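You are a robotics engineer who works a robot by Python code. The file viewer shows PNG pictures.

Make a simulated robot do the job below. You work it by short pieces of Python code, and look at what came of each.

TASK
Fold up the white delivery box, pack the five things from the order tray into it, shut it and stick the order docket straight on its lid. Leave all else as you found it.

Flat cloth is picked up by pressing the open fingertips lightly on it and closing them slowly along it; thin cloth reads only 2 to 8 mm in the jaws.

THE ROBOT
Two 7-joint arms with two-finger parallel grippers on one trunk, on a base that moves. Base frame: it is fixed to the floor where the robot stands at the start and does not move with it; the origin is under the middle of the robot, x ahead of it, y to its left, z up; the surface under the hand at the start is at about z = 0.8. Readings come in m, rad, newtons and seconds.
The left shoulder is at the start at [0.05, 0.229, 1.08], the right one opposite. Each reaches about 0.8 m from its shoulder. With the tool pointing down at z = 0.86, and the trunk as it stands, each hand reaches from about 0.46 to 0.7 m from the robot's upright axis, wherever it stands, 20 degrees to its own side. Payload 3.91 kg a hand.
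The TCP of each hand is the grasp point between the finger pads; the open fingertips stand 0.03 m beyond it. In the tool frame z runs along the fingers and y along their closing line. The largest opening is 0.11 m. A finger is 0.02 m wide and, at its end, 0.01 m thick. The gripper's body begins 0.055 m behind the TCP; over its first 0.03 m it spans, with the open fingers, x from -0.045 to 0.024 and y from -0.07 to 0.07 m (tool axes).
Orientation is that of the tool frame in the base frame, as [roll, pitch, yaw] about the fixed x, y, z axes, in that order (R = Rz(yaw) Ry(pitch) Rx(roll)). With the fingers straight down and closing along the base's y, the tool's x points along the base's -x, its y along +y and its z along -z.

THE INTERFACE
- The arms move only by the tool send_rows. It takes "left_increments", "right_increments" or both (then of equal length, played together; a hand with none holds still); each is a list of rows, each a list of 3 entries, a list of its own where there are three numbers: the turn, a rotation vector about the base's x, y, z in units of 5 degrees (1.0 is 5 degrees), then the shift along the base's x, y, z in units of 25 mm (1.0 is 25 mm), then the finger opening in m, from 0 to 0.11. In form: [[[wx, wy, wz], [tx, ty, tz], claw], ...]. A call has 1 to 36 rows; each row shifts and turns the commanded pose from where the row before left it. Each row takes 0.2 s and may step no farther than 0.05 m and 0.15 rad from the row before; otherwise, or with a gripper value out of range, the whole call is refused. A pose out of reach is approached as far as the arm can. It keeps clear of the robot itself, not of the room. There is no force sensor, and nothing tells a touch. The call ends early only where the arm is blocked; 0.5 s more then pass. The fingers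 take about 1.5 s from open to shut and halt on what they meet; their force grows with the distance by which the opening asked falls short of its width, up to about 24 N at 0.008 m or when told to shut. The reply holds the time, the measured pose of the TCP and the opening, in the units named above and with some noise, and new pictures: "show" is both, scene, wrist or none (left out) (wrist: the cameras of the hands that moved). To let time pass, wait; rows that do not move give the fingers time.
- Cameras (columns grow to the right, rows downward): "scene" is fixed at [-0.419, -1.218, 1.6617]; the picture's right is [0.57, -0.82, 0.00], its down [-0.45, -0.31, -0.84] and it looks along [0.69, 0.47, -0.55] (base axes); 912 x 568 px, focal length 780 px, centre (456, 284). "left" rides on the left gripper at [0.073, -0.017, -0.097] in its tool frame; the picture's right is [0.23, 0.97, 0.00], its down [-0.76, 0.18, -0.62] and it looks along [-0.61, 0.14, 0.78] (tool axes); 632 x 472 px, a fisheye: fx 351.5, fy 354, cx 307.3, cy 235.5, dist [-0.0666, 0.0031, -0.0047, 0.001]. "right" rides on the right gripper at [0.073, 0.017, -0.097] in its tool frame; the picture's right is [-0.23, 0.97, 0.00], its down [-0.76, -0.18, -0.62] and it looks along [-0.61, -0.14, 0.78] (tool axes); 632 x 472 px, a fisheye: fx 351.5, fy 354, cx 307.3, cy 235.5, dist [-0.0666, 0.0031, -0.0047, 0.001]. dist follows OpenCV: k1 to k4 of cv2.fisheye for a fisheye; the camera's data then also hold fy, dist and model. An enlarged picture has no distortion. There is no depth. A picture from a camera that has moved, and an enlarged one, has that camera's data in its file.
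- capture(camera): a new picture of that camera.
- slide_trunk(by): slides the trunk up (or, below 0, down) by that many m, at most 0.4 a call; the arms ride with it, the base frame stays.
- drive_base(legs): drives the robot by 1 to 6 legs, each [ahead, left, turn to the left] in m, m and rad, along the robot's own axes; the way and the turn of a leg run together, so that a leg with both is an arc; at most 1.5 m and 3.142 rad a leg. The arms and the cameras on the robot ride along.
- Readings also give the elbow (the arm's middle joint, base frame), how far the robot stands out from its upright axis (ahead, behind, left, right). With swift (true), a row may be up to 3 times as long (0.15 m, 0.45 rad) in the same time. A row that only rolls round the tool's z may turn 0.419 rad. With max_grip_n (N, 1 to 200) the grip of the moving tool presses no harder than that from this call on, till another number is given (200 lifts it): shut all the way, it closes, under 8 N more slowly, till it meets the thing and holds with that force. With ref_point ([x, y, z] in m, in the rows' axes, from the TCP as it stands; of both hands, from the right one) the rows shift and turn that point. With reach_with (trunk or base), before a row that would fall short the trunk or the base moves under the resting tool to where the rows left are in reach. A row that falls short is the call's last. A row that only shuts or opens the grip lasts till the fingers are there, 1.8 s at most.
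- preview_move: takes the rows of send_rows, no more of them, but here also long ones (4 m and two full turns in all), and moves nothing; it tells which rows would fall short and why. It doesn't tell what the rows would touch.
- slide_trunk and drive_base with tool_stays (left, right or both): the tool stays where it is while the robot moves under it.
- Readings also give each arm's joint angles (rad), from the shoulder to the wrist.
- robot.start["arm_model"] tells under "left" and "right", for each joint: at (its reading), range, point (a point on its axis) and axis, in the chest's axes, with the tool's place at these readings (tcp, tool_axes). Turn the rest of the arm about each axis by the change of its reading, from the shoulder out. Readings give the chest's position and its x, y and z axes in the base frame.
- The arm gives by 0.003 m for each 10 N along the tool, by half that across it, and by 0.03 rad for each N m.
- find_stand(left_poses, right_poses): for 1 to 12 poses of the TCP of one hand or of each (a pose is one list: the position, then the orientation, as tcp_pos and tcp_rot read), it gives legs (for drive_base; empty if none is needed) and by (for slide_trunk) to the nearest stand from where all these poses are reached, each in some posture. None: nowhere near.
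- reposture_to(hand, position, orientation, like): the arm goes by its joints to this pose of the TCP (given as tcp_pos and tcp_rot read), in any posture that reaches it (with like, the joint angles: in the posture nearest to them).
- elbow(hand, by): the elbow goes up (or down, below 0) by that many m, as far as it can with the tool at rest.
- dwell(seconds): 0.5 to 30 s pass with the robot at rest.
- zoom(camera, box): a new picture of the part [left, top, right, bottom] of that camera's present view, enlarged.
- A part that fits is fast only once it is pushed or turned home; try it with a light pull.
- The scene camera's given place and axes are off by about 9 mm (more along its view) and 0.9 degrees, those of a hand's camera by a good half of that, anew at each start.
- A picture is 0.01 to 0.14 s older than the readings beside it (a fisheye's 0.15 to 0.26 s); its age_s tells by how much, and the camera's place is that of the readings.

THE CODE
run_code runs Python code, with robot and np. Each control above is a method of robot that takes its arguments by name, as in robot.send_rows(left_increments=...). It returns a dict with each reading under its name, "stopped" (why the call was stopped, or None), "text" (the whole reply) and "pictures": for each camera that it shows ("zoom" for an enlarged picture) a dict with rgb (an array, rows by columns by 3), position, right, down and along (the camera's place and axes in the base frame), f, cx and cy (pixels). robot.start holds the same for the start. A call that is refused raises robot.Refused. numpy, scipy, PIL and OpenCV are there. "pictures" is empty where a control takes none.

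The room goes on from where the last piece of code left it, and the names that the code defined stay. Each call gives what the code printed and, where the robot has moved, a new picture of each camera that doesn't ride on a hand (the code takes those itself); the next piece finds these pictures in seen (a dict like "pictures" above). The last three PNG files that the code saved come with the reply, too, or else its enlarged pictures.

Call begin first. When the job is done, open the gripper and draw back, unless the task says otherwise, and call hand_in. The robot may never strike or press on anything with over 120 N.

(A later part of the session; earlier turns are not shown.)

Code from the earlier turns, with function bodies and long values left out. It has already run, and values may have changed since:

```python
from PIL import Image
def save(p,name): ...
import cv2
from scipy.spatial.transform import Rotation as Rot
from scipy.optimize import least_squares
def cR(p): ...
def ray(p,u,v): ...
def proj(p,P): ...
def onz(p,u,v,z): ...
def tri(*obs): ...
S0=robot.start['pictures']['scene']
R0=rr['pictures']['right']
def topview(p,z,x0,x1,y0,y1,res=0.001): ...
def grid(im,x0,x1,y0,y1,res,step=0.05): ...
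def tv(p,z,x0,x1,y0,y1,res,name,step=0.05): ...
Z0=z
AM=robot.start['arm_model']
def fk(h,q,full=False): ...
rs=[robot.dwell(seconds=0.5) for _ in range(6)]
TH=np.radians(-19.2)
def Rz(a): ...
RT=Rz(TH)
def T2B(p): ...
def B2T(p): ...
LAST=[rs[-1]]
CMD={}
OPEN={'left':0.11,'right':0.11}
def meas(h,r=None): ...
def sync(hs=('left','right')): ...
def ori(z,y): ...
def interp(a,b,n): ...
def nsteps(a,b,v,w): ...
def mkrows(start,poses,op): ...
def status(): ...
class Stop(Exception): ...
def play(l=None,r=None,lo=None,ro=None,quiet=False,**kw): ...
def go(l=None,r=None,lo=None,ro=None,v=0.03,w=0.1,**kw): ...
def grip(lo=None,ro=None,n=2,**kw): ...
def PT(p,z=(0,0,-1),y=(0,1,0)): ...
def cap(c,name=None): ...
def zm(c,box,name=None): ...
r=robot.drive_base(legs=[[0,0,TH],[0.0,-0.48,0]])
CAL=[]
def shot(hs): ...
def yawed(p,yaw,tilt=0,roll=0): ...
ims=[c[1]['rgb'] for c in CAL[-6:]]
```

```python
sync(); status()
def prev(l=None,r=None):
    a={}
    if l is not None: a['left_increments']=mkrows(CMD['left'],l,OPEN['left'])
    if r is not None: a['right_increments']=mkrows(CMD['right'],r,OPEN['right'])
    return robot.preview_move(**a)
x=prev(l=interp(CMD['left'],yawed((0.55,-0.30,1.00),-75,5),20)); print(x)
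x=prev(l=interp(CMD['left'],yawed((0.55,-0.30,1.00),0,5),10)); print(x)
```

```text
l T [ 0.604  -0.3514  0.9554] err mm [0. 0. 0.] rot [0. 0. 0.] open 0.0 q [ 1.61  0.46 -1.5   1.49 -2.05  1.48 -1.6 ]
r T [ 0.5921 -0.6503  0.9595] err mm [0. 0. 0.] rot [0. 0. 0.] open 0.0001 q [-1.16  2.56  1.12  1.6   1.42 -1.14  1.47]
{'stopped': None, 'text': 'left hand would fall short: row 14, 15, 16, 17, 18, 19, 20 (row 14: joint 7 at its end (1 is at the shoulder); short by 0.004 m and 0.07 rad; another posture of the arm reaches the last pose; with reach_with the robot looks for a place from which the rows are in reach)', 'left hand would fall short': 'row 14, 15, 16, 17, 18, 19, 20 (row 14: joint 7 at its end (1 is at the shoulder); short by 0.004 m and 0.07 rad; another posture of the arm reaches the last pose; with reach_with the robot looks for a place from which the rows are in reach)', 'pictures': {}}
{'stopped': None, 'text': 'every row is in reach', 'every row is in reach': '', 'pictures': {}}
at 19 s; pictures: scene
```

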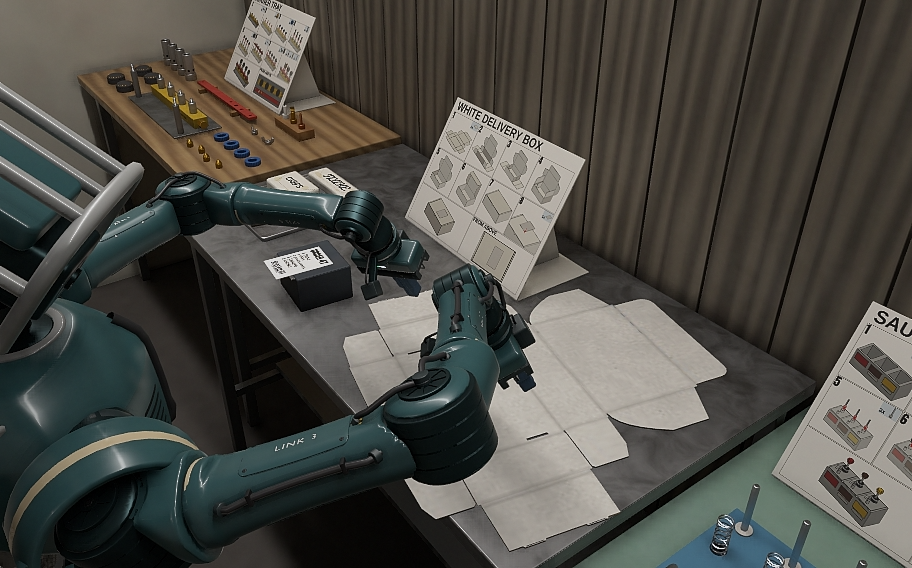

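```python
def play(l=None,r=None,lo=None,ro=None,quiet=False,check=True,**kw):
    P={'left':l,'right':r}; O={'left':lo,'right':ro}
    n=max(len(p) for p in P.values() if p is not None)
    for h in P:
        if P[h] is None and O[h] is not None: P[h]=[CMD[h]]*n
        if P[h] is not None:
            P[h]=list(P[h])+[P[h][-1]]*(n-len(P[h]))
            if O[h] is None: O[h]=OPEN[h]
            if not hasattr(O[h],'__len__'): O[h]=[O[h]]*n
    for s in range(0,n,36):
        args={}
        for h in P:
            if P[h] is not None: args[h+'_increments']=mkrows(CMD[h],P[h][s:s+36],O[h][s:s+36])
        if check:
            pv=robot.preview_move(**args)
            if 'every row is in reach' not in pv['text']:
                print('PREVIEW (chunk %d):'%s,pv['text']); raise Stop()
        res=robot.send_rows(**args,**kw); LAST[0]=res
        for h in P:
            if P[h] is not None: CMD[h]=P[h][s:s+36][-1]; OPEN[h]=O[h][s:s+36][-1]
        extra=[ln for ln in res['text'].split('\n') if not ln.startswith(('time','left_','right_','trunk travel','robot x','stands out','chest'))]
        if extra: print('REPLY:',extra)
        if res['stopped'] or 'short' in res['text']:
            print('STOPPED',res['stopped']); status(); sync([h for h in P if P[h] is not None]); raise Stop()
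    if not quiet: status()
    return res
views=[('scene',Z0),('right',R0)]+[(c[0],c[1]) for c in CAL]
feat_px=[(226,159),(324,135),(349,360),(461,326),(130,67),(290,32),(622,474),(406,550),(796,291),(639,365),(263,487),(542,38),(84,132),(388,61),(177,166),(298,381),(514,315),(597,282),(340,460),(567,386),(150,118),(332,75),(772,227),(728,313),(148,289)]
COR={'scene':np.zeros(6),'left':np.zeros(6),'right':np.zeros(6)}
def corr(p,cam,c=None):
    c=COR[cam] if c is None else c
    q=dict(p); R=cR(p)
    if cam=='scene':
        R2=Rot.from_rotvec(c[3:]).as_matrix()@R; pos=np.array(p['position'])+c[:3]
    else:
        Rf=p.get('Rf',R)
        R2=Rot.from_rotvec(Rf@c[3:]).as_matrix()@R; pos=np.array(p['position'])+Rf@c[:3]
    q['position']=pos; q['right'],q['down'],q['along']=R2.T
    return q
def patch(p,X,half,res=0.001):
    a=np.arange(-half,half+1)*res
    A,B=np.meshgrid(a,a,indexing='ij')
    uv=proj(p,np.c_[X[0]+A.ravel(),X[1]+B.ravel(),np.full(A.size,X[2])]).astype(np.float32)
    g=cv2.cvtColor(p['rgb'],cv2.COLOR_RGB2GRAY).astype(np.float32)
    return cv2.remap(g,uv[:,0].reshape(A.shape),uv[:,1].reshape(A.shape),cv2.INTER_CUBIC)
ZB=0.79
pts=np.array([onz(Z0,u,v,ZB) for u,v in feat_px])
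def match(srch):
    obs=[]
    ref=corr(Z0,'scene')
    for j,X in enumerate(pts):
        Xr=onz(ref,*feat_px[j],ZB)
        t=cv2.GaussianBlur(patch(ref,Xr,22),(0,0),1.2)
        obs.append((0,j,*feat_px[j]))
        for i,(cam,p) in enumerate(views):
            if i==0: continue
            pc=corr(p,cam); uv=proj(pc,Xr)[0]
            if not(10<uv[0]<622 and 10<uv[1]<330): continue
            s=cv2.GaussianBlur(patch(pc,Xr,22+srch),(0,0),0.8)
            m=cv2.matchTemplate(s,t,cv2.TM_CCOEFF_NORMED); k=np.unravel_index(m.argmax(),m.shape)
            if m.max()<0.8 or min(k)==0 or max(k)==2*srch: continue
            d=[k[0]+0.5*(m[k[0]-1,k[1]]-m[k[0]+1,k[1]])/(m[k[0]-1,k[1]]-2*m[k]+m[k[0]+1,k[1]]),k[1]+0.5*(m[k[0],k[1]-1]-m[k[0],k[1]+1])/(m[k[0],k[1]-1]-2*m[k]+m[k[0],k[1]+1])]
            obs.append((i,j,*proj(pc,Xr+np.array([d[0]-srch,d[1]-srch,0])*0.001)[0]))
    return obs
def ba(obs):
    global ZB,pts
    ob=np.array(obs); nv=len(views)
    def f(x):
        C={'scene':x[0:6],'left':x[6:12],'right':x[12:18]}; z=x[18]; P=np.c_[x[19:19+2*len(pts)].reshape(-1,2),np.full(len(pts),z)]
        E=x[19+2*len(pts):].reshape(nv,6); out=[]
        for i,(cam,p) in enumerate(views):
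            o=ob[ob[:,0]==i]
            if len(o): out.append(((proj(corr(p,cam,C[cam]+E[i]),P[o[:,1].astype(int)])-o[:,2:])/(0.7 if i else 1.5)).ravel())
        out+= [x[0:3]/0.009,x[3:6]/0.012,x[6:9]/0.004,x[9:12]/0.008,x[12:15]/0.004,x[15:18]/0.008,(E[:,:3]/0.0005).ravel(),(E[:,3:]/0.0015).ravel()]
        return np.concatenate(out)
    x0=np.r_[COR['scene'],COR['left'],COR['right'],ZB,pts[:,:2].ravel(),np.zeros(nv*6)]
    s=least_squares(f,x0,loss='soft_l1',x_scale=0.001,max_nfev=40); x=s.x
    COR.update(scene=x[0:6],left=x[6:12],right=x[12:18]); ZB=x[18]; pts=np.c_[x[19:19+2*len(pts)].reshape(-1,2),np.full(len(pts),ZB)]
    print(len(obs),'med',np.median(np.abs(s.fun[:2*len(obs)])),ZB,COR,np.bincount(ob[:,0].astype(int)))
for s in (30,10,5): ba(match(s))
```

```text
156 med 0.245356506825455 0.8026419257091235 {'scene': array([ 0.0105,  0.0076, -0.0058,  0.0056, -0.0032, -0.0117]), 'left': array([ 0.0008, -0.0049,  0.0042, -0.0078,  0.0017,  0.0086]), 'right': array([ 0.0011,  0.0008, -0.004 , -0.0012, -0.014 ,  0.0012])} [25 21 15  7 13 13  8 16 10 14  6  8]
183 med 0.19006239193525892 0.8031561262650799 {'scene': array([ 0.0075,  0.0092, -0.0042,  0.0037, -0.0048, -0.0123]), 'left': array([-0.0002, -0.0027,  0.0038, -0.0022,  0.0045,  0.0106]), 'right': array([ 0.0022,  0.0012, -0.0044, -0.0011, -0.0155,  0.0001])} [25 21 13 11 17 15 18 16 18 14  6  9]
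182 med 0.18954290993553835 0.8030854930900422 {'scene': array([ 0.0063,  0.0089, -0.0036,  0.0038, -0.0049, -0.0126]), 'left': array([-0.0003, -0.0029,  0.0033, -0.0025,  0.0046,  0.0109]), 'right': array([ 0.0021,  0.0008, -0.005 , -0.002 , -0.0155,  0.0001])} [25 21 13 10 17 15 18 16 18 14  6  9]
at 19 s; pictures: none, as the robot has not moved
```

```python
def cap(c,name=None):
    p=robot.capture(camera=c)['pictures'][c]
    if name: save(p,name)
    return corr(p,c)
def zm(c,box,name=None):
    if c!='scene': Rf=cR(robot.capture(camera=c)['pictures'][c])
    p=robot.zoom(camera=c,box=[int(b) for b in box])['pictures']['zoom']
    if c!='scene': p=dict(p); p['Rf']=Rf
    if name: save(p,name)
    return corr(p,c)
c0=pts[:4].mean(0); d=(pts[0]+pts[1]-pts[2]-pts[3]); ang=np.arctan2(d[1],d[0])-np.pi/2
print(c0,B2T(c0),np.degrees(ang),np.degrees(ang-TH))
# box frame: x = away from the robot, y = to its left
BOX={'c':np.array([c0[0],c0[1],0.]),'a':ang}
def X2B(p): return BOX['c']+Rz(BOX['a'])@np.array(p,float)
def B2X(p): return Rz(BOX['a']).T@(np.array(p,float)-BOX['c'])
for j,P in enumerate(pts): print(j,feat_px[j],B2X(P))
def tvf(p,z,x0,x1,y0,y1,res,name,F=None,step=0.05):
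    F=F or X2B
    xs=np.arange(x1,x0,-res); ys=np.arange(y1,y0,-res)
    X,Y=np.meshgrid(xs,ys,indexing='ij'); o=F((0,0,0)); M=np.array([F(e)-o for e in np.eye(3)])
    uv=proj(p,o+np.c_[X.ravel(),Y.ravel(),np.full(X.size,z)]@M).astype(np.float32)
    im=cv2.remap(p['rgb'],uv[:,0].reshape(X.shape),uv[:,1].reshape(X.shape),cv2.INTER_CUBIC)
    im=grid(im,x0,x1,y0,y1,res,step)
    if name: Image.fromarray(im).save(name)
    return im
_=tvf(corr(Z0,'scene'),0.803,-0.25,0.5,-0.4,0.4,0.0007,'tvs.png')
_=tvf(corr(S0,'scene'),0.80,0.35,1.2,-0.95,0.5,0.001,'tvt.png',F=T2B)
```

```text
[ 0.435  -0.6764  0.8031] [ 0.6332 -0.4958  0.8031] -33.57490401022599 -14.374904010225993
0 (226, 159) [-0.0484  0.1376  0.8031]
1 (324, 135) [0.0484 0.1366 0.8031]
2 (349, 360) [-0.0486 -0.137   0.8031]
3 (461, 326) [ 0.0486 -0.1372  0.8031]
4 (130, 67) [-0.085   0.3145  0.8031]
5 (290, 32) [0.0864 0.3131 0.8031]
6 (622, 474) [ 0.0832 -0.3136  0.8031]
7 (406, 550) [-0.0857 -0.314   0.8031]
8 (796, 291) [ 0.3197 -0.2072  0.8031]
9 (639, 365) [ 0.1552 -0.2284  0.8031]
10 (263, 487) [-0.1549 -0.2269  0.8031]
11 (542, 38) [0.3211 0.2035 0.8031]
12 (84, 132) [-0.1564  0.2263  0.8031]
13 (388, 61) [0.1564 0.2258 0.8031]
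14 (177, 166) [-0.0931  0.1447  0.8031]
15 (298, 381) [-0.0934 -0.142   0.8031]
16 (514, 315) [ 0.0936 -0.1422  0.8031]
17 (597, 282) [ 0.1757 -0.1351  0.8031]
18 (340, 460) [-0.095  -0.2254  0.8031]
19 (567, 386) [ 0.0927 -0.2259  0.8031]
20 (150, 118) [-0.0933  0.2246  0.8031]
21 (332, 75) [0.0951 0.2244 0.8031]
22 (772, 227) [ 0.3522 -0.1334  0.8031]
23 (728, 313) [ 0.253  -0.207   0.8031]
24 (148, 289) [-0.1672 -0.0003  0.8031]
at 19 s; pictures: tvs.png, tvt.png
```

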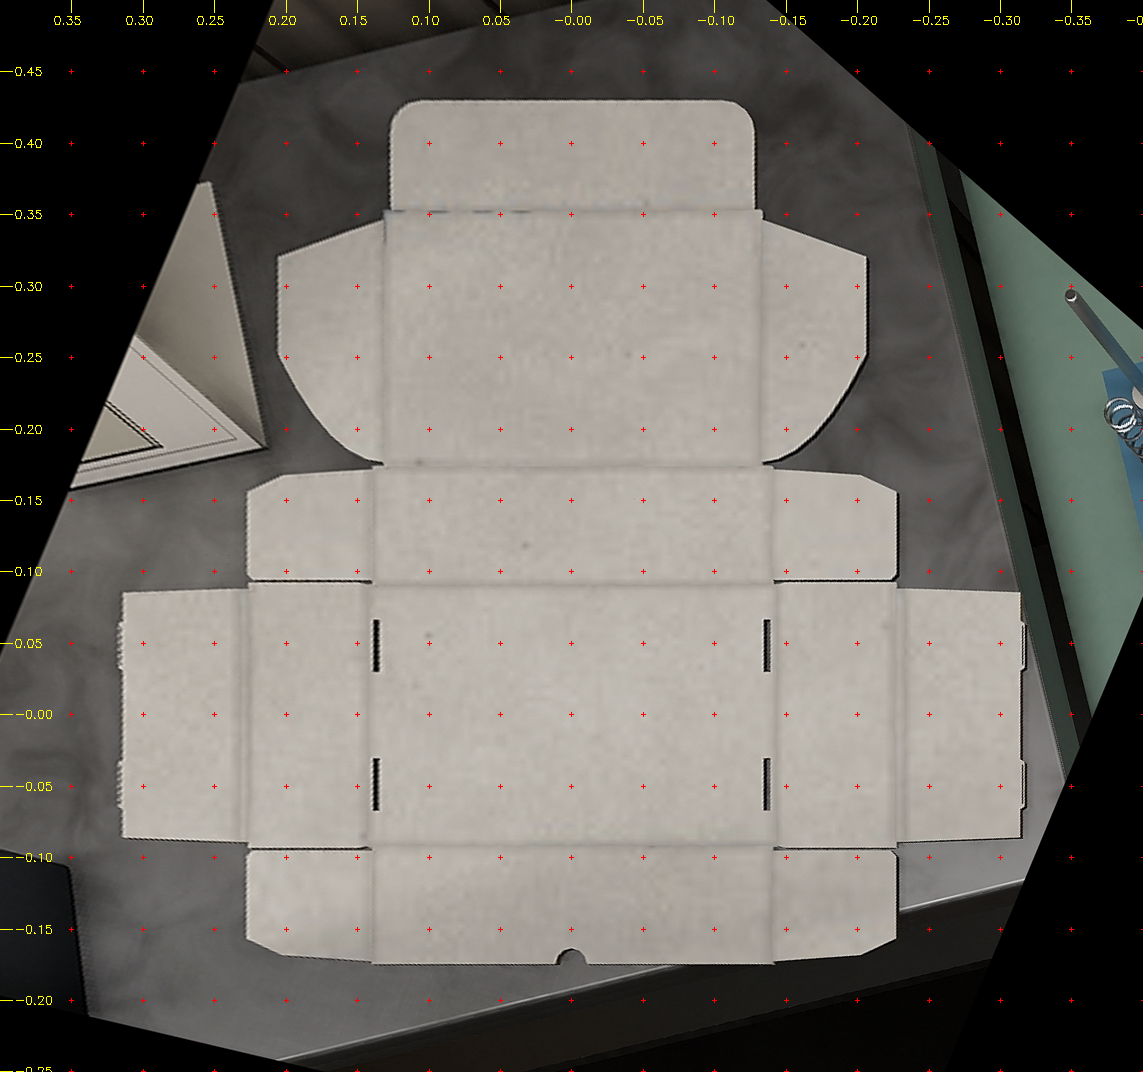

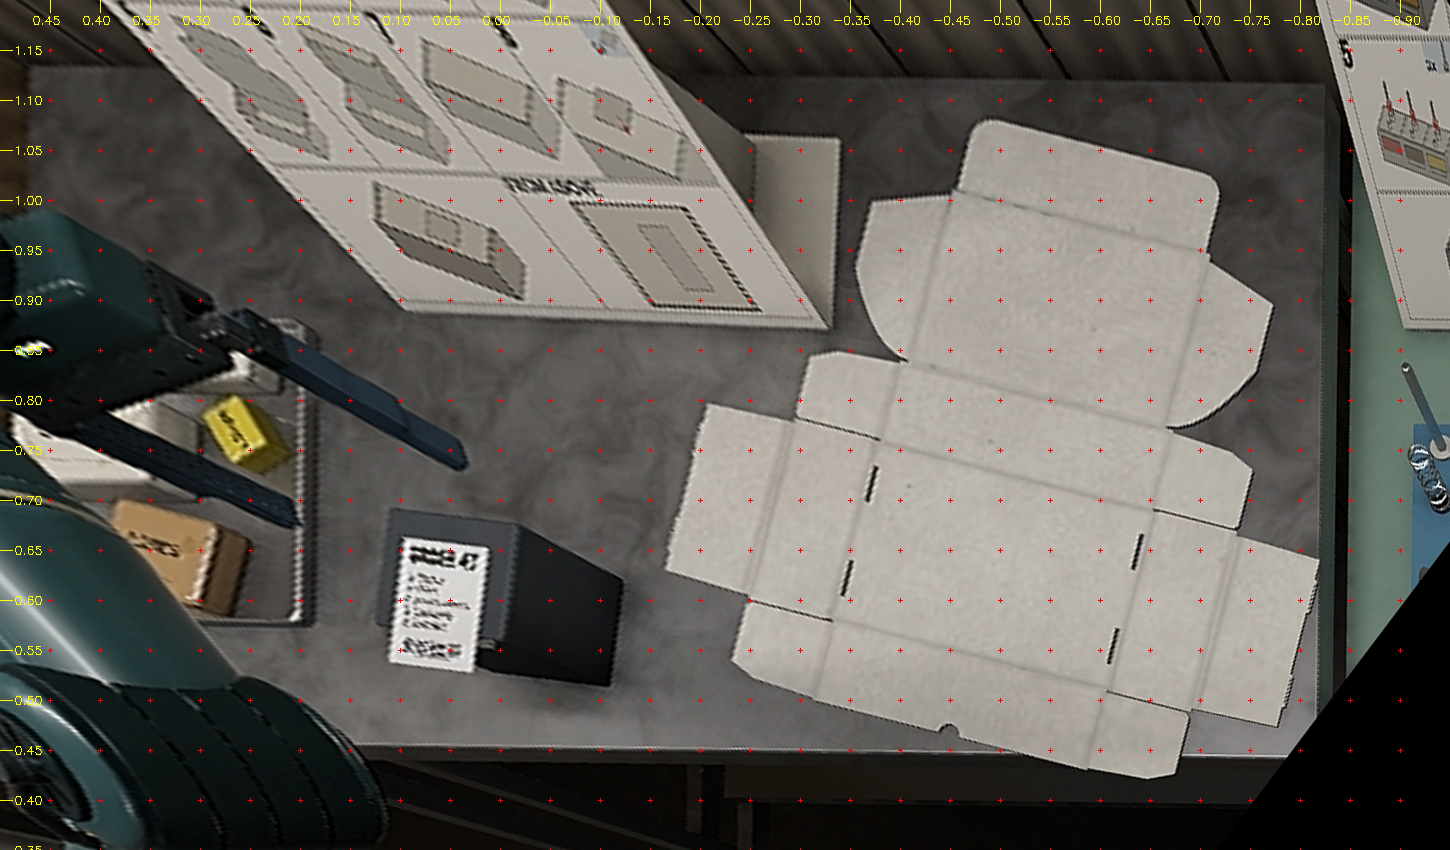

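```python
def ik(h,pose,q0,chest=None,it=60):
    r=LAST[0]; Cp=np.array(r['chest position']) if chest is None else chest[0]; CR=np.array(r['chest axes']).T if chest is None else chest[1]
    Pt=CR.T@(pose[0]-Cp); Rt=CR.T@pose[1]; lim=np.array(AM[h]['range']); q=np.array(q0,float); mid=lim.mean(1); half=(lim[:,1]-lim[:,0])/2
    for i in range(it):
        P,R,ps,ax=fk(h,q,True); e=np.r_[Pt-P,0.3*Rot.from_matrix(Rt@R.T).as_rotvec()]
        J=np.r_[np.cross(ax,P-ps).T,0.3*ax.T]; Ji=J.T@np.linalg.inv(J@J.T+1e-4*np.eye(6))
        u=(q-mid)/half; dq=Ji@e+(np.eye(7)-Ji@J)@(-0.3*u**5)*(i<it-10)
        q=np.clip(q+dq*min(1,0.3/max(np.abs(dq).max(),1e-9)),lim[:,0],lim[:,1])
    return q,np.linalg.norm(e)
def rep(h,pose,like=None):
    kw={} if like is None else {'like':[float(a) for a in like]}
    r=robot.reposture_to(hand=h,position=pose[0].tolist(),orientation=Rot.from_matrix(pose[1]).as_euler('xyz').tolist(),**kw); LAST[0]=r; CMD[h]=pose
    if r['stopped']: print('STOPPED',r['stopped']); sync([h])
    status()
go(l=yawed((0.48,-0.22,1.10),0,5),r=yawed((0.48,-0.73,1.10),0,5))
ql,e=ik('left',CMD['left'],[1.98,0.54,-1.66,1.46,1.9,-1.73,0.93]); print(ql,e)
qr,e=ik('right',CMD['right'],[1.98,0.54,1.66,1.46,-1.9,-1.73,-0.93]); print(qr,e)
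qr2,e=ik('right',CMD['right'],[1.98,0.54,1.66,1.46,1.24,1.73,2.2]); print(qr2,e)
for q in (qr,qr2,LAST[0]['right_joint angles']): print(fk('right',q,True)[2][3])
print(fk('left',ql,True)[2][3])
```

```text
REPLY: ["left joints allow a turn about the tool's z of: [0.524, -5.411]", "right joints allow a turn about the tool's z of: [2.443, -3.665]"]
l T [ 0.4808 -0.2216  1.0992] err mm [ 0.8 -1.6 -0.8] rot [ 0.   0.  -0.4] open 0.0 q [ 2.    0.81 -1.5   1.55 -1.33  1.88 -2.37]
r T [ 0.4806 -0.7314  1.1001] err mm [ 0.6 -1.4  0.1] rot [ 0.5 -0.  -0.3] open 0.0001 q [-0.85  2.35  1.22  1.57  2.   -1.68  0.73]
[ 2.1569  0.8139 -1.7302  1.5561  1.9102 -1.7808  0.7452] 3.706799622782323e-16
[ 2.6341 -0.4014  2.484   1.5719 -2.4292 -1.3529 -0.587 ] 0.02907493915757975
[ 2.6423 -0.4014  2.4992  1.572   0.699   1.3456  2.5637] 0.025189080993736422
[ 0.2048 -0.1192  0.2459]
[ 0.203  -0.1189  0.2469]
[ 0.2276 -0.4373  0.1468]
[0.2411 0.4408 0.123 ]
at 21 s; pictures: scene
```

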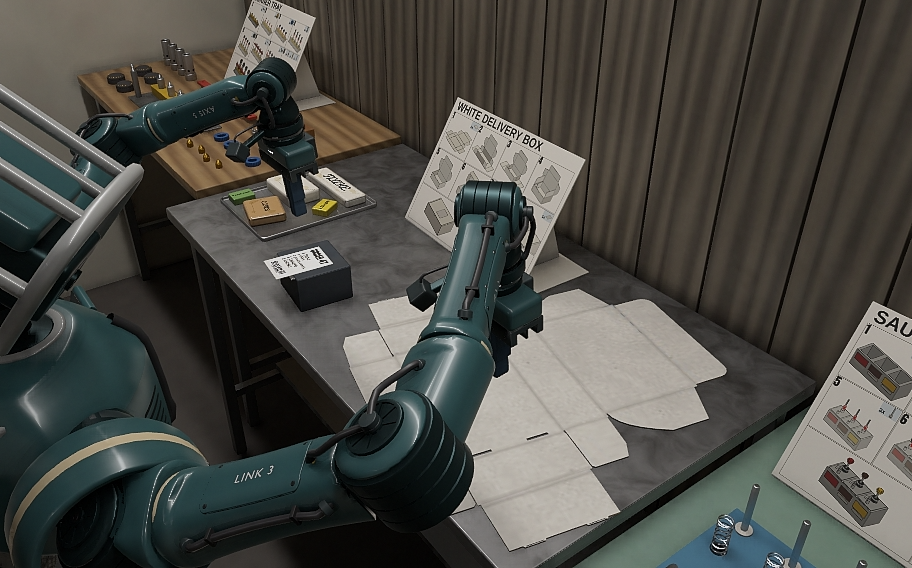

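```python
qr,e=ik('right',CMD['right'],ql); print(qr,e,fk('right',qr,True)[2][3])
if e<1e-3:
    rep('right',CMD['right'],qr); rep('left',CMD['left'],ql); print(LAST[0]['text'])
```

```text
[ 2.1604  0.8188 -1.7299  1.5692  1.9129 -1.7815  0.7649] 1.3052792531521282e-16 [ 0.2398 -0.4419  0.1231]
l T [ 0.4805 -0.2218  1.0996] err mm [ 0.5 -1.8 -0.4] rot [ 0.   0.  -0.2] open 0.0 q [ 2.    0.81 -1.5   1.55 -1.34  1.88 -2.37]
r T [ 0.4809 -0.7286  1.1004] err mm [0.9 1.4 0.4] rot [ 0.  -0.2 -0.1] open 0.0001 q [ 2.09  0.82 -1.64  1.57  1.87 -1.82  0.78]
l T [ 0.4803 -0.2203  1.0999] err mm [ 0.3 -0.3 -0.1] rot [ 0.3  0.2 -0. ] open 0.0 q [ 2.09  0.82 -1.65  1.55  1.87 -1.82  0.75]
r T [ 0.4811 -0.7284  1.1006] err mm [1.1 1.6 0.6] rot [ 0.  -0.2 -0.1] open 0.0001 q [ 2.11  0.82 -1.66  1.57  1.88 -1.81  0.78]
time: 33.1
left_tcp_pos: [0.3811, -0.366, 1.0999]
left_tcp_rot: [3.137, 0.084, 2.806]
left_opening: 0.0
left_joint angles: [2.094, 0.817, -1.646, 1.553, 1.869, -1.82, 0.754]
left_elbow: [0.2207, -0.1123, 1.1908]
right_tcp_pos: [0.2148, -0.8461, 1.1006]
right_tcp_rot: [3.141, 0.09, 2.804]
right_opening: 0.0001
right_joint angles: [2.107, 0.822, -1.658, 1.571, 1.878, -1.81, 0.778]
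right_elbow: [-0.0685, -0.9524, 1.192]
trunk travel left (down, up): [-0.3, 0.203]
robot x, y, heading: [-0.1548, -0.4471, -0.332]
stands out: [0.518, 0.295, 0.506, 0.507]
chest position: [-0.1532, -0.4529, 1.0782]
chest axes: [[0.9463, -0.3234, -0.0001], [0.3234, 0.9463, 0.0], [0.0001, 0.0, 1.0]]
at 33 s; pictures: scene
```

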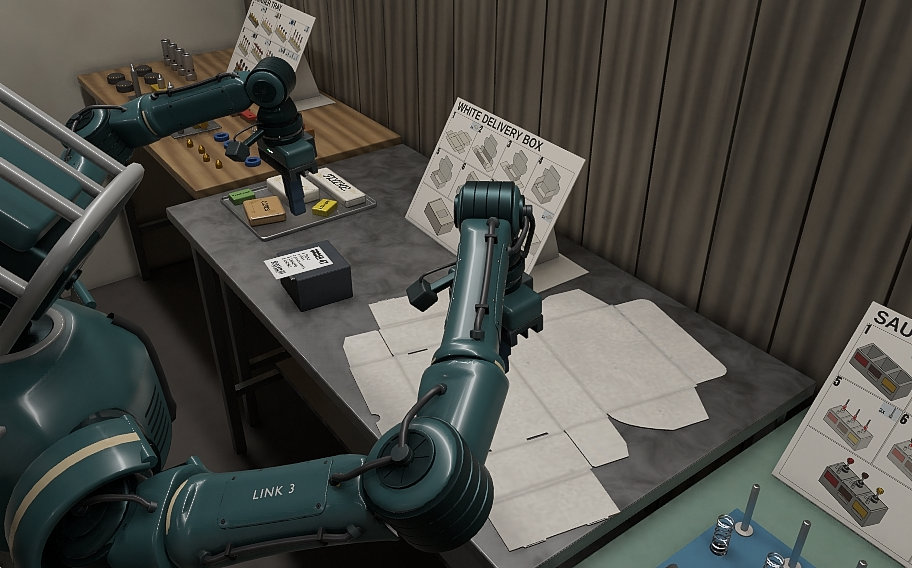

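```python
TH=np.radians(-20.0); RT=Rz(TH)
r=robot.drive_base(legs=[[0.07,-0.05,-0.014]]); LAST[0]=r; print(B2T(list(r['robot x, y, heading'][:2])+[0]),r['robot x, y, heading']); sync()
def tilt(yaw=0,pitch=0,roll=0):
    # fingers down; pitch>0 points them away from the robot, roll>0 points them to the left (applied after yaw)
    return Rot.from_euler('y',-np.radians(pitch)).as_matrix()@Rot.from_euler('x',np.radians(roll)).as_matrix()@Rz(np.radians(yaw))@ori((0,0,-1),(0,1,0))
def TIP(p,R=None,off=(0,0,0.03)):
    # pose with the given tool point (default: the fingertip) at p, in the box frame
    R=Rz(BOX['a'])@(tilt() if R is None else R)
    return X2B(p)-R@np.array(off,float),R
def tipx(h,off=(0,0,0.03),cmd=False):
    P,R=CMD[h] if cmd else meas(h); return B2X(P+R@np.array(off,float))
def status():
    r=LAST[0]
    for h in ('left','right'):
        P,R=meas(h); e=Rz(BOX['a']).T@(P-CMD[h][0]); er=Rz(BOX['a']).T@(Rot.from_matrix(R@CMD[h][1].T).as_rotvec())
        print(h[0],'tip',tipx(h),'err mm',(e*1000).round(1),'rot',np.degrees(er).round(1),'open',r[h+'_opening'],'q',np.array(r[h+'_joint angles']).round(2))
import re
_play=play
go(l=TIP((-0.02,0.11,0.90)),r=TIP((-0.02,-0.11,0.90)))
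go(l=TIP((-0.02,0.11,0.83)),r=TIP((-0.02,-0.11,0.83)),v=0.02)
go(l=TIP((-0.02,0.11,0.812)),r=TIP((-0.02,-0.11,0.812)),v=0.006)
zm('scene',[370,300,600,500],'z.png')
```

```text
[ 0.0819 -0.527   0.    ] [-0.1033, -0.5232, -0.339]
REPLY: ["left joints allow a turn about the tool's z of: [3.491, -2.443]", "right joints allow a turn about the tool's z of: [1.745, -4.189]"]
l tip [-0.0209  0.1103  0.9014] err mm [-0.9  0.4  1.4] rot [-0.3  0.1 -0. ] open 0.0 q [ 1.74  0.44 -1.74  1.22  1.75 -1.54  0.52]
r tip [-0.0208 -0.1102  0.9004] err mm [-0.7 -0.1  0.4] rot [-0.1  0.1 -0.1] open 0.0001 q [ 1.8   0.33 -1.78  1.4   1.81 -1.48  1.28]
REPLY: ["left joints allow a turn about the tool's z of: [3.491, -2.443]", "right joints allow a turn about the tool's z of: [1.745, -4.189]"]
l tip [-0.02    0.1101  0.8309] err mm [0.1 0.2 0.9] rot [-0.3  0.1 -0. ] open 0.0 q [ 1.62  0.44 -1.76  1.22  1.68 -1.43  0.52]
r tip [-0.0208 -0.1082  0.8299] err mm [-0.8  1.8 -0.1] rot [-0.   0.1 -0.1] open 0.0001 q [ 1.68  0.32 -1.82  1.4   1.71 -1.38  1.3 ]
REPLY: ["left joints allow a turn about the tool's z of: [3.491, -2.443]", "right joints allow a turn about the tool's z of: [1.745, -4.189]"]
l tip [-0.0211  0.1099  0.8125] err mm [-1.   0.1  0.5] rot [-0.3  0.1 -0. ] open 0.0 q [ 1.58  0.43 -1.77  1.21  1.65 -1.39  0.52]
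r tip [-0.0222 -0.1095  0.8116] err mm [-2.1  0.5 -0.4] rot [-0.   0.1 -0.1] open 0.0001 q [ 1.63  0.32 -1.84  1.39  1.68 -1.34  1.3 ]
at 39 s; pictures: scene, z.png
```

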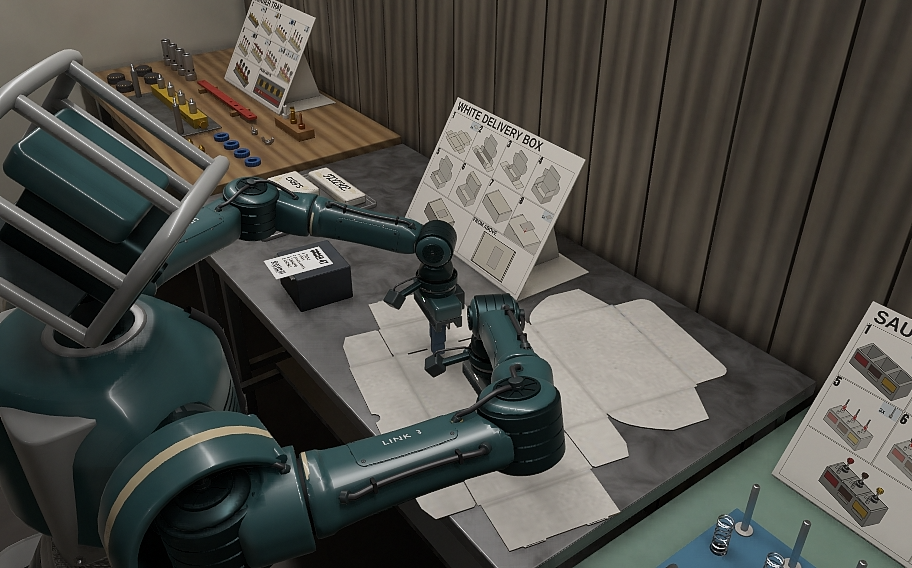

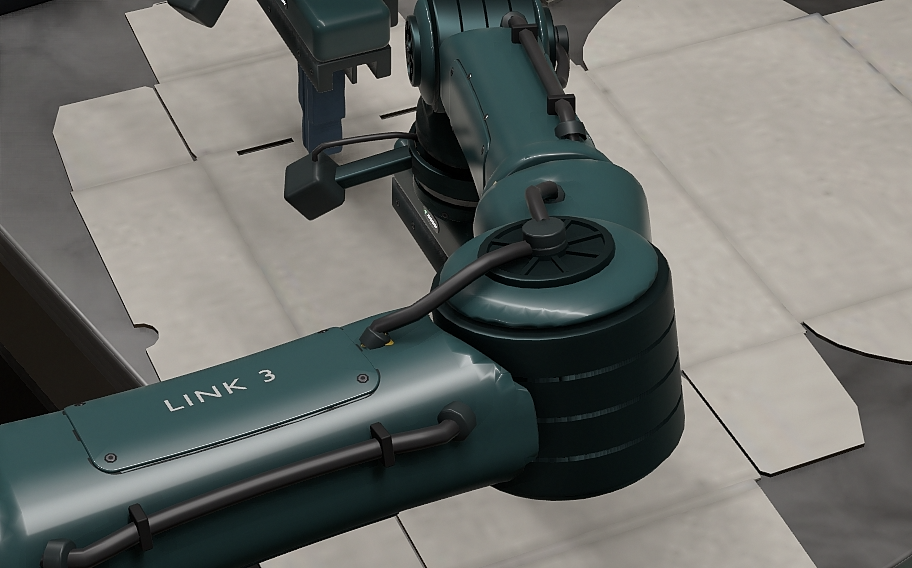

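```python
def play(l=None,r=None,lo=None,ro=None,quiet=False,check=True,**kw):
    P={'left':l,'right':r}; O={'left':lo,'right':ro}
    n=max(len(p) for p in P.values() if p is not None)
    for h in P:
        if P[h] is None and O[h] is not None: P[h]=[CMD[h]]*n
        if P[h] is not None:
            P[h]=list(P[h])+[P[h][-1]]*(n-len(P[h]))
            if O[h] is None: O[h]=OPEN[h]
            if not hasattr(O[h],'__len__'): O[h]=[O[h]]*n
    for s in range(0,n,36):
        args={}
        for h in P:
            if P[h] is not None: args[h+'_increments']=mkrows(CMD[h],P[h][s:s+36],O[h][s:s+36])
        if check:
            pv=robot.preview_move(**args)
            if 'every row is in reach' not in pv['text']:
                print('PREVIEW (chunk %d):'%s,pv['text']); raise Stop()
        res=robot.send_rows(**args,**kw); LAST[0]=res
        for h in P:
            if P[h] is not None: CMD[h]=P[h][s:s+36][-1]; OPEN[h]=O[h][s:s+36][-1]
        extra=[ln for ln in res['text'].split('\n') if not ln.startswith(('time','left_','right_','trunk travel','robot x','stands out','chest','left joints allow','right joints allow'))]
        if extra: print('REPLY:',extra)
        if res['stopped'] or 'short' in res['text']:
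            print('STOPPED',res['stopped']); status(); sync([h for h in P if P[h] is not None]); raise Stop()
    if not quiet: status()
    return res
for z in (0.807,0.805,0.803,0.8015,0.800):
    go(l=TIP((-0.02,0.11,z)),r=TIP((-0.02,-0.11,z)),v=0.003,quiet=True); print(z,tipx('left'),tipx('right'))
```

```text
0.807 [-0.022   0.1095  0.8073] [-0.0217 -0.1104  0.808 ]
0.805 [-0.0191  0.1118  0.8062] [-0.0195 -0.1083  0.8071]
0.803 [-0.0195  0.1113  0.8049] [-0.0212 -0.1086  0.8053]
0.8015 [-0.0194  0.1108  0.8018] [-0.0212 -0.1104  0.8026]
0.8 [-0.0194  0.1108  0.8018] [-0.0212 -0.1104  0.8026]
at 42 s; pictures: scene
```

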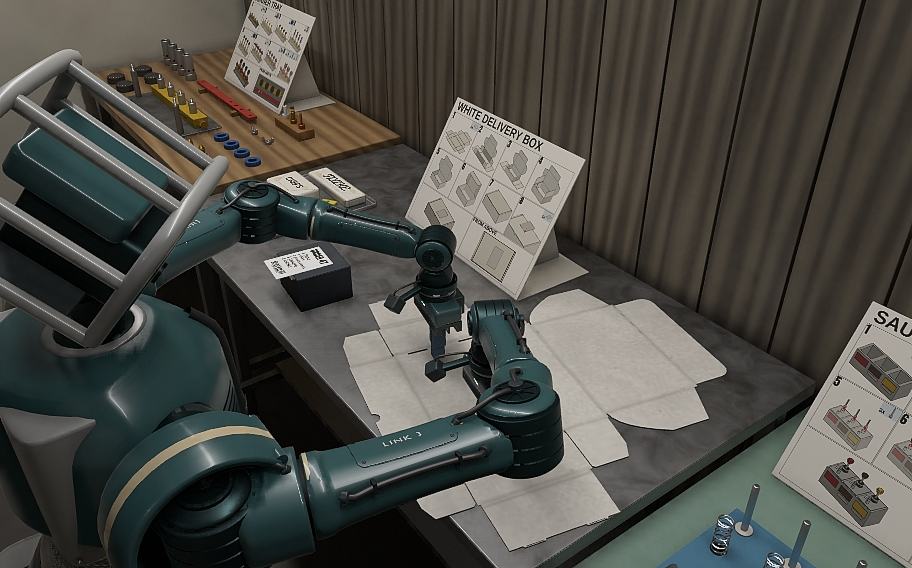

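```python
def rigid(pose,B0,B1):
    R=Rz(B1['a']-B0['a']); return B1['c']+R@(pose[0]-B0['c']),R@pose[1]
def drag(B1,hs=('left','right'),v=0.01):
    B0=dict(BOX); n=max(2,int(max(np.linalg.norm(B1['c']-B0['c'])+0.15*abs(B1['a']-B0['a']),0)/v)+1)
    seq={h:[rigid(CMD[h],B0,{'c':B0['c']+(B1['c']-B0['c'])*k/n,'a':B0['a']+(B1['a']-B0['a'])*k/n}) for k in range(1,n+1)] for h in hs}
    play(l=seq.get('left'),r=seq.get('right'),quiet=True); BOX.update(B1); status()
go(l=TIP((-0.02,0.11,0.7995)),r=TIP((-0.02,-0.11,0.7995)),v=0.003)
a=cap('left')
drag({'c':BOX['c']+T2B((-0.03,-0.03,0)),'a':BOX['a']})
LAST[0]=robot.dwell(seconds=0.5); b=cap('left')
Image.fromarray(np.hstack([a['rgb'],b['rgb']])).save('m.png')
```

```text
l tip [-0.0194  0.1108  0.8018] err mm [0.5 0.8 2.3] rot [-0.1 -0.2  0.1] open 0.0 q [ 1.56  0.43 -1.77  1.2   1.64 -1.37  0.52]
r tip [-0.0212 -0.1104  0.8026] err mm [-1.2 -0.4  3.1] rot [-0.  -0.1 -0.1] open 0.0001 q [ 1.61  0.32 -1.84  1.38  1.66 -1.32  1.3 ]
l tip [-0.0209  0.1122  0.8032] err mm [-1.   2.3  3.7] rot [-0.1 -0.2  0.1] open 0.0 q [ 1.56  0.43 -1.77  1.35  1.61 -1.37  0.67]
r tip [-0.0223 -0.1086  0.8033] err mm [-2.3  1.3  3.8] rot [ 0.3 -0.1 -0.1] open 0.0001 q [ 1.63  0.45 -1.86  1.59  1.62 -1.31  1.37]
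at 44 s; pictures: scene, m.png
```

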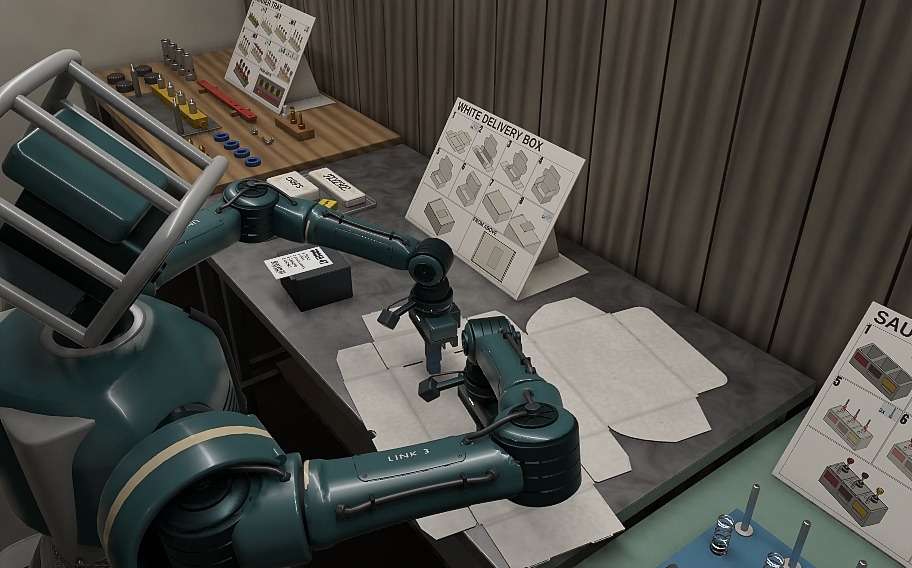

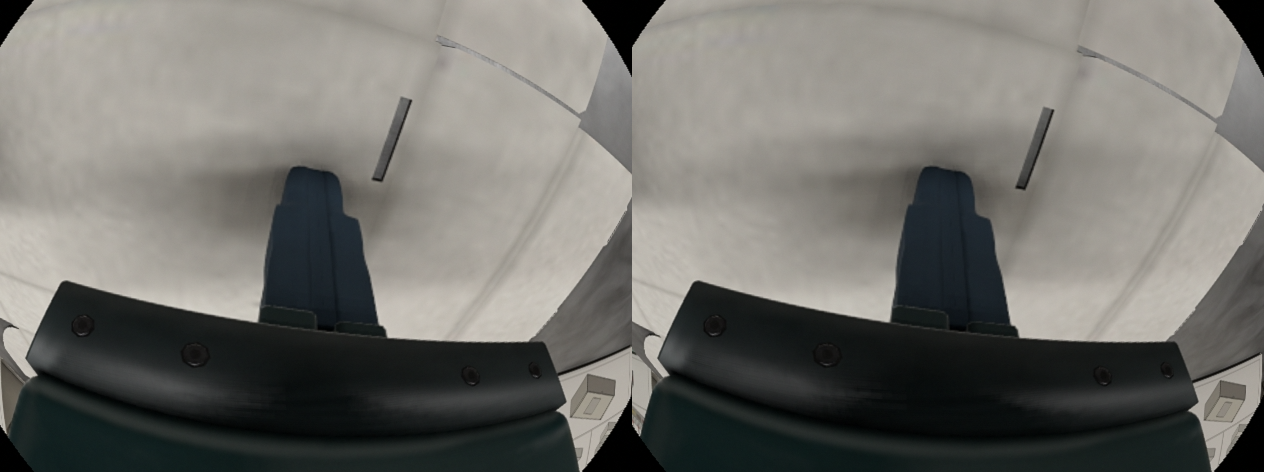

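```python
BOX0={'c':np.array([c0[0],c0[1],0.]),'a':ang}
FP=np.array([Rz(ang).T@(P-BOX0['c']) for P in pts])
REF=corr(Z0,'scene')
def patchB(p,B,X,half,res=0.001):
    a=np.arange(-half,half+1)*res
    A,Bb=np.meshgrid(a,a,indexing='ij')
    uv=proj(p,B['c']+np.c_[X[0]+A.ravel(),X[1]+Bb.ravel(),np.full(A.size,X[2])]@Rz(B['a']).T).astype(np.float32)
    g=cv2.cvtColor(p['rgb'],cv2.COLOR_RGB2GRAY).astype(np.float32)
    return cv2.remap(g,uv[:,0].reshape(A.shape),uv[:,1].reshape(A.shape),cv2.INTER_CUBIC)
def locate(ps,ids=range(25),srch=15,thr=0.75,half=20,upd=True):
    for it in range(2):
        A=[];Bq=[];used=[]
        for p in ps:
            for j in ids:
                t=cv2.GaussianBlur(patchB(REF,BOX0,FP[j],half),(0,0),1.2)
                s=cv2.GaussianBlur(patchB(p,BOX,FP[j],half+srch),(0,0),1.0)
                if s.min()==0: continue
                m=cv2.matchTemplate(s,t,cv2.TM_CCOEFF_NORMED); k=np.unravel_index(m.argmax(),m.shape)
                if m.max()<thr or min(k)==0 or max(k)==2*srch: continue
                A.append(FP[j][:2]); Bq.append(FP[j][:2]+(np.array(k)-srch)*0.001); used.append(j)
        A=np.array(A);Bq=np.array(Bq)
        if len(A)<2: print('too few',used); return
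        f=lambda x:(A@Rz(x[2])[:2,:2].T+x[:2]-Bq).ravel()
        s=least_squares(f,[0,0,0],loss='cauchy',f_scale=0.001)
        BOX['c']=BOX['c']+Rz(BOX['a'])@np.r_[s.x[:2],0]; BOX['a']+=s.x[2]
        print('shift mm',(s.x[:2]*1000).round(1),'deg',np.degrees(s.x[2]).round(2),'n',used,'res',(np.median(np.abs(s.fun))*1000).round(1))
    print('box T',B2T(BOX['c']),np.degrees(BOX['a']-TH))
locate([cap('left'),cap('right'),cap('scene')])
drag({'c':T2B((0.575,-0.565,0)),'a':BOX['a']})
drag({'c':T2B((0.565,-0.575,0)),'a':TH+np.radians(1)})
LAST[0]=robot.dwell(seconds=0.5)
locate([cap('left','l.png'),cap('right','r.png'),cap('scene')],srch=20)
```

```text
shift mm [4.8 7.4] deg 1.18 n [4, 20, 23, 10, 11, 15, 18, 0, 4, 6, 8, 9, 10, 12, 13, 14, 17, 18, 19, 20, 23, 24] res 0.6
shift mm [0.2 0.1] deg 0.03 n [4, 20, 23, 10, 11, 15, 18, 0, 4, 6, 8, 9, 10, 11, 12, 13, 14, 17, 18, 19, 20, 22, 23, 24] res 0.3
box T [ 0.6167 -0.5108  0.    ] -12.362125739410509
l tip [-0.0253  0.1032  0.8027] err mm [-2.5  0.2  3.2] rot [ 0.1 -0.1 -0. ] open 0.0 q [ 1.59  0.37 -1.79  1.49  1.6  -1.36  0.87]
r tip [-0.029  -0.1155  0.8022] err mm [-1.5  1.4  2.7] rot [ 0.3 -0.1 -0.1] open 0.0001 q [ 1.68  0.66 -1.91  1.84  1.59 -1.28  1.4 ]
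l tip [-0.0226  0.104   0.8029] err mm [-0.   1.   3.4] rot [ 0.  -0.5  0. ] open 0.0 q [ 1.59  0.37 -1.79  1.62  1.57 -1.35  1.23]
r tip [-0.0328 -0.1167  0.803 ] err mm [-5.2  0.3  3.5] rot [-0.1  0.3 -0.2] open 0.0001 q [ 1.68  0.69 -1.9   1.78  1.6  -1.3   1.09]
shift mm [1.9 5. ] deg -0.91 n [0, 4, 5, 12, 20, 23, 10, 11, 18, 0, 4, 6, 8, 9, 11, 12, 13, 14, 17, 19, 20, 22, 23] res 0.5
shift mm [ 0.1 -0.1] deg -0.01 n [0, 4, 5, 12, 23, 10, 11, 18, 0, 4, 6, 8, 9, 11, 12, 13, 14, 17, 19, 20, 22, 23] res 0.1
box T [ 0.5668 -0.5701  0.    ] 0.07674718105306051
at 48 s; pictures: scene, l.png, r.png
```

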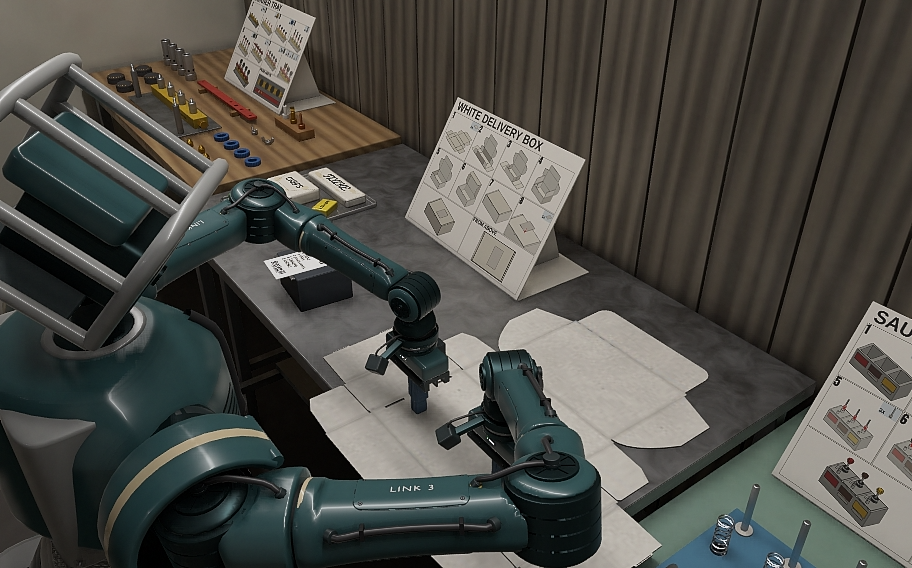

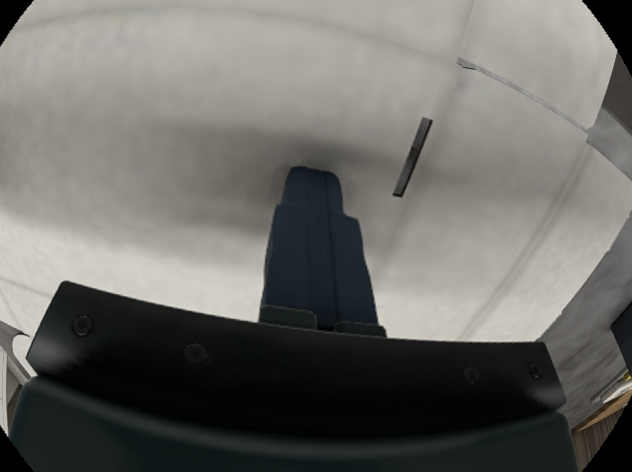

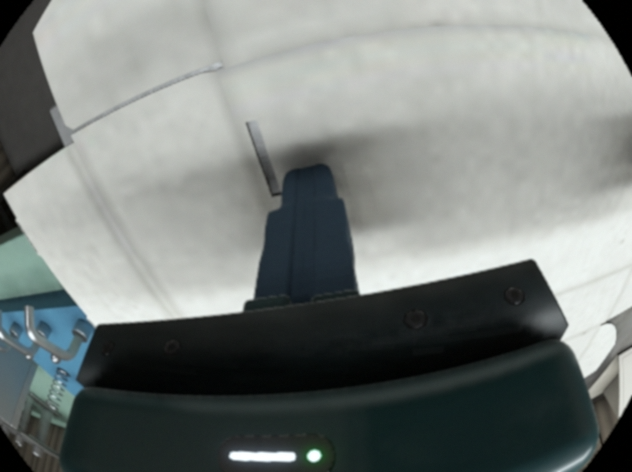

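```python
ZH=0.8015
def mir(pl): return [(x,-y) for x,y in pl]
def mirx(pl): return [(-x,y) for x,y in pl]
earL=[(0.094,0.139),(0.094,0.227),(0.156,0.227),(0.1675,0.202),(0.1715,0.139)]
wingL=[(0.176,0.132),(0.181,0.15),(0.195,0.168),(0.22,0.188),(0.253,0.2055),(0.32,0.2055),(0.347,0.132)]
sideL=[(-0.092,0.1435),(-0.092,0.2255),(0.092,0.2255),(0.092,0.1435)]
stripL=[(-0.089,0.2255),(-0.089,0.233),(0.089,0.233),(0.089,0.2255)]
inL=[(-0.089,0.233),(-0.0853,0.314),(-0.065,0.314),(-0.064,0.317),(-0.032,0.317),(-0.031,0.314),(0.031,0.314),(0.032,0.317),(0.064,0.317),(0.065,0.314),(0.0853,0.314),(0.089,0.233)]
# name: parent, hinge point, outward direction, outline
PAN={'base':(None,None,None,[(-0.0905,-0.1435),(-0.0905,0.1435),(0.0905,0.1435),(0.0905,-0.1435)]),
'F':('base',(-0.0905,0),(-1,0),[(-0.0905,-0.139),(-0.175,-0.139),(-0.175,-0.011),(-0.165,0),(-0.175,0.011),(-0.175,0.139),(-0.0905,0.139)]),
'FL':('F',(0,0.139),(0,1),mirx(earL)),'FR':('F',(0,-0.139),(0,-1),mir(mirx(earL))),
'B':('base',(0.0905,0),(1,0),[(0.0905,-0.139),(0.174,-0.139),(0.174,0.139),(0.0905,0.139)]),
'BL':('B',(0,0.139),(0,1),earL),'BR':('B',(0,-0.139),(0,-1),mir(earL)),
'lid':('B',(0.174,0),(1,0),[(0.174,-0.132),(0.352,-0.132),(0.352,0.132),(0.174,0.132)]),
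'WL':('lid',(0,0.132),(0,1),wingL),'WR':('lid',(0,-0.132),(0,-1),mir(wingL)),
'tuck':('lid',(0.352,0),(1,0),[(0.352,-0.127),(0.41,-0.127),(0.424,-0.121),(0.43,-0.107),(0.43,0.107),(0.424,0.121),(0.41,0.127),(0.352,0.127)]),
'SL':('base',(0,0.1435),(0,1),sideL),'TL':('SL',(0,0.2255),(0,1),stripL),'IL':('TL',(0,0.233),(0,1),inL),
'SR':('base',(0,-0.1435),(0,-1),mir(sideL)),'TR':('SR',(0,-0.2255),(0,-1),mir(stripL)),'IR':('TR',(0,-0.233),(0,-1),mir(inL))}
ANG={k:0. for k in PAN}
def frame(n,A=None):
    A={**ANG,**(A or {})}
    par,hp,d,_=PAN[n]
    if par is None: return np.eye(3),np.zeros(3)
    Rp,tp=frame(par,A); ax=np.cross([d[0],d[1],0],[0,0,1.]); R=Rot.from_rotvec(ax*np.radians(A[n])).as_matrix(); h=np.array([hp[0],hp[1],ZH])
    return Rp@R,Rp@(h-R@h)+tp
def pt(n,x,y,w=0,A=None):
    R,t=frame(n,A); return R@np.array([x,y,ZH+w])+t
def overlay(p,name=None,A=None,only=None,scale=1,w=0.0):
    im=p['rgb'].copy()
    if scale!=1: im=cv2.resize(im,None,fx=scale,fy=scale,interpolation=cv2.INTER_CUBIC)
    for n in (only or PAN):
        pl=[X2B(pt(n,x,y,w,A)) for x,y in PAN[n][3]]
        for a,b in zip(pl,pl[1:]+pl[:1]):
            m=max(2,int(np.linalg.norm(b-a)/0.004)); Q=np.linspace(a,b,m)
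            Q=Q[((Q-p['position'])@np.array(p['along']))/np.linalg.norm(Q-p['position'],axis=1)>0.15]
            if len(Q):
                for u,v in (proj(p,Q)+0.5)*scale-0.5:
                    if 0<=u<im.shape[1] and 0<=v<im.shape[0]: cv2.circle(im,(int(round(u)),int(round(v))),1 if scale>1 else 0,(255,0,0),-1)
    if name: Image.fromarray(im).save(name)
    return im
def fitang(obs,names):
    # obs: (picture, u, v, panel, x, y)
    def f(x):
        A=dict(zip(names,x)); return np.concatenate([proj(p,X2B(pt(n,a,b,0,A)))[0]-(u,v) for p,u,v,n,a,b in obs])
    s=least_squares(f,[ANG[n] for n in names]); ANG.update(zip(names,s.x)); print(dict(zip(names,s.x.round(1))),s.fun.round(1))
EDGE=(-0.01,0,0.03)
go(l=TIP((-0.022,0.104,0.82)),v=0.01,quiet=True)
go(l=TIP((0.05,0.10,0.82)),quiet=True); go(l=TIP((0.05,0.10,0.7985)),v=0.006,quiet=True)
go(r=TIP((-0.03,-0.116,0.86)),v=0.02,quiet=True)
R45=tilt(0,45)
go(r=TIP((-0.20,-0.10,0.85),R45,EDGE))
go(r=TIP((-0.195,-0.10,0.775),R45,EDGE),v=0.02)
overlay(cap('right'),'r.png',scale=1.5);
```

```text
PREVIEW (chunk 0): right hand would fall short: row 5, 6, 7, 8 (row 5: joint 4 at its end (1 is at the shoulder); short by 0.011 m and 0.035 rad; no clear posture reaches the last pose from here; it does with the base -0.071 m ahead and -0.071 to the left; with reach_with the robot looks for a place from which the rows are in reach)
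Traceback (most recent call last):
  File "code19", line 53, in <module>
    go(r=TIP((-0.20,-0.10,0.85),R45,EDGE))
    ~~^^^^^^^^^^^^^^^^^^^^^^^^^^^^^^^^^^^^
  File "code7", line 58, in go
    return play(interp(CMD['left'],l,n) if l is not None else None,interp(CMD['right'],r,n) if r is not None else None,lo,ro,**kw)
  File "code16", line 18, in play
    print('PREVIEW (chunk %d):'%s,pv['text']); raise Stop()
                                               ^^^^^^^^^^^^
Stop
at 52 s; pictures: scene
```

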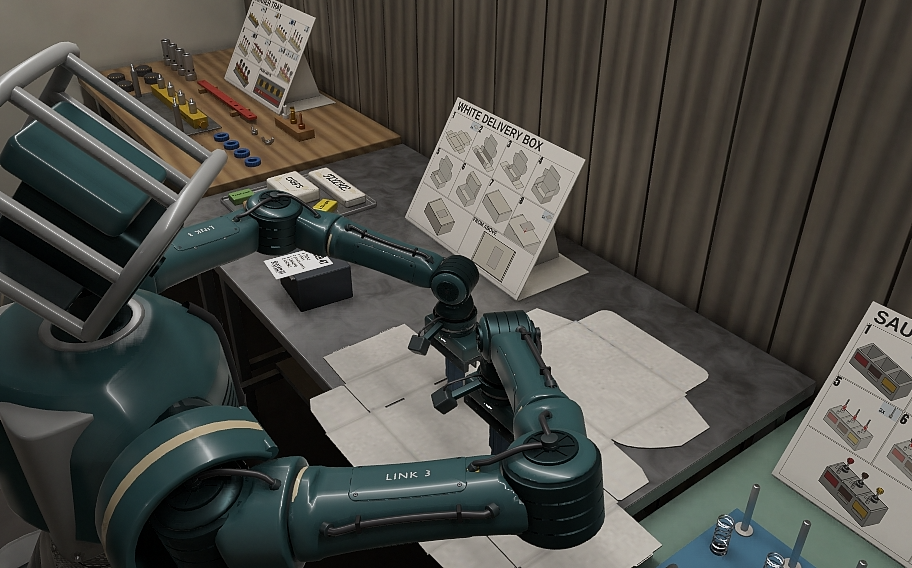

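```python
def drive(a=0,l=0,t=0,**kw):
    r=robot.drive_base(legs=[[a,l,t]],**kw); LAST[0]=r
    if r['stopped']: print('DRIVE',r['stopped'])
    sync(); print('robot T',B2T(list(r['robot x, y, heading'][:2])+[0]),np.degrees(r['robot x, y, heading'][2]-TH).round(1))
def trunk(by,**kw):
    r=robot.slide_trunk(by=by,**kw); LAST[0]=r
    if r['stopped']: print('TRUNK',r['stopped'])
    sync(); print('chest',r['chest position'])
go(l=TIP((0.05,0.10,0.85)),v=0.02,quiet=True)
drive(-0.08,-0.04)
go(r=TIP((-0.20,-0.08,0.85),R45,EDGE))
go(r=TIP((-0.195,-0.07,0.775),R45,EDGE),v=0.02)
go(l=TIP((0.02,0.065,0.82)),quiet=True); go(l=TIP((0.02,0.065,0.797)),v=0.006)
overlay(cap('right'),'r.png',scale=1.5);
```

```text
robot T [ 0.0017 -0.5706  0.    ] 0.1
l tip [-0.0299  0.0601  0.852 ] err mm [-0.4 -0.4 -0.2] rot [ 0.1 -0.1  0. ] open 0.0 q [ 1.6   0.27 -1.69  1.27  1.63 -1.47  0.98]
r tip [-0.21   -0.0808  0.8437] err mm [-3.  -0.7  0.8] rot [-0.2 -0.1 -0.1] open 0.0001 q [ 1.61  0.38 -2.06  2.5   0.57 -1.74  2.22]
l tip [-0.0316  0.06    0.8514] err mm [-2.1 -0.4 -0.8] rot [ 0.1 -0.1  0. ] open 0.0 q [ 1.61  0.28 -1.68  1.27  1.64 -1.48  0.98]
r tip [-0.2024 -0.0717  0.7671] err mm [-0.4 -1.6 -0.8] rot [-0.2 -0.1 -0.1] open 0.0001 q [ 1.47  0.32 -2.2   2.34  0.39 -1.68  2.26]
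l tip [0.0189 0.062  0.8035] err mm [-1.3 -2.9  6.5] rot [-0.1 -0.3 -0.2] open 0.0 q [ 1.5   0.15 -1.68  0.92  1.59 -1.43  0.78]
r tip [-0.2023 -0.0718  0.768 ] err mm [-0.2 -1.7  0.1] rot [-0.2 -0.1 -0.1] open 0.0001 q [ 1.47  0.32 -2.2   2.34  0.39 -1.68  2.26]
at 60 s; pictures: scene, r.png
```

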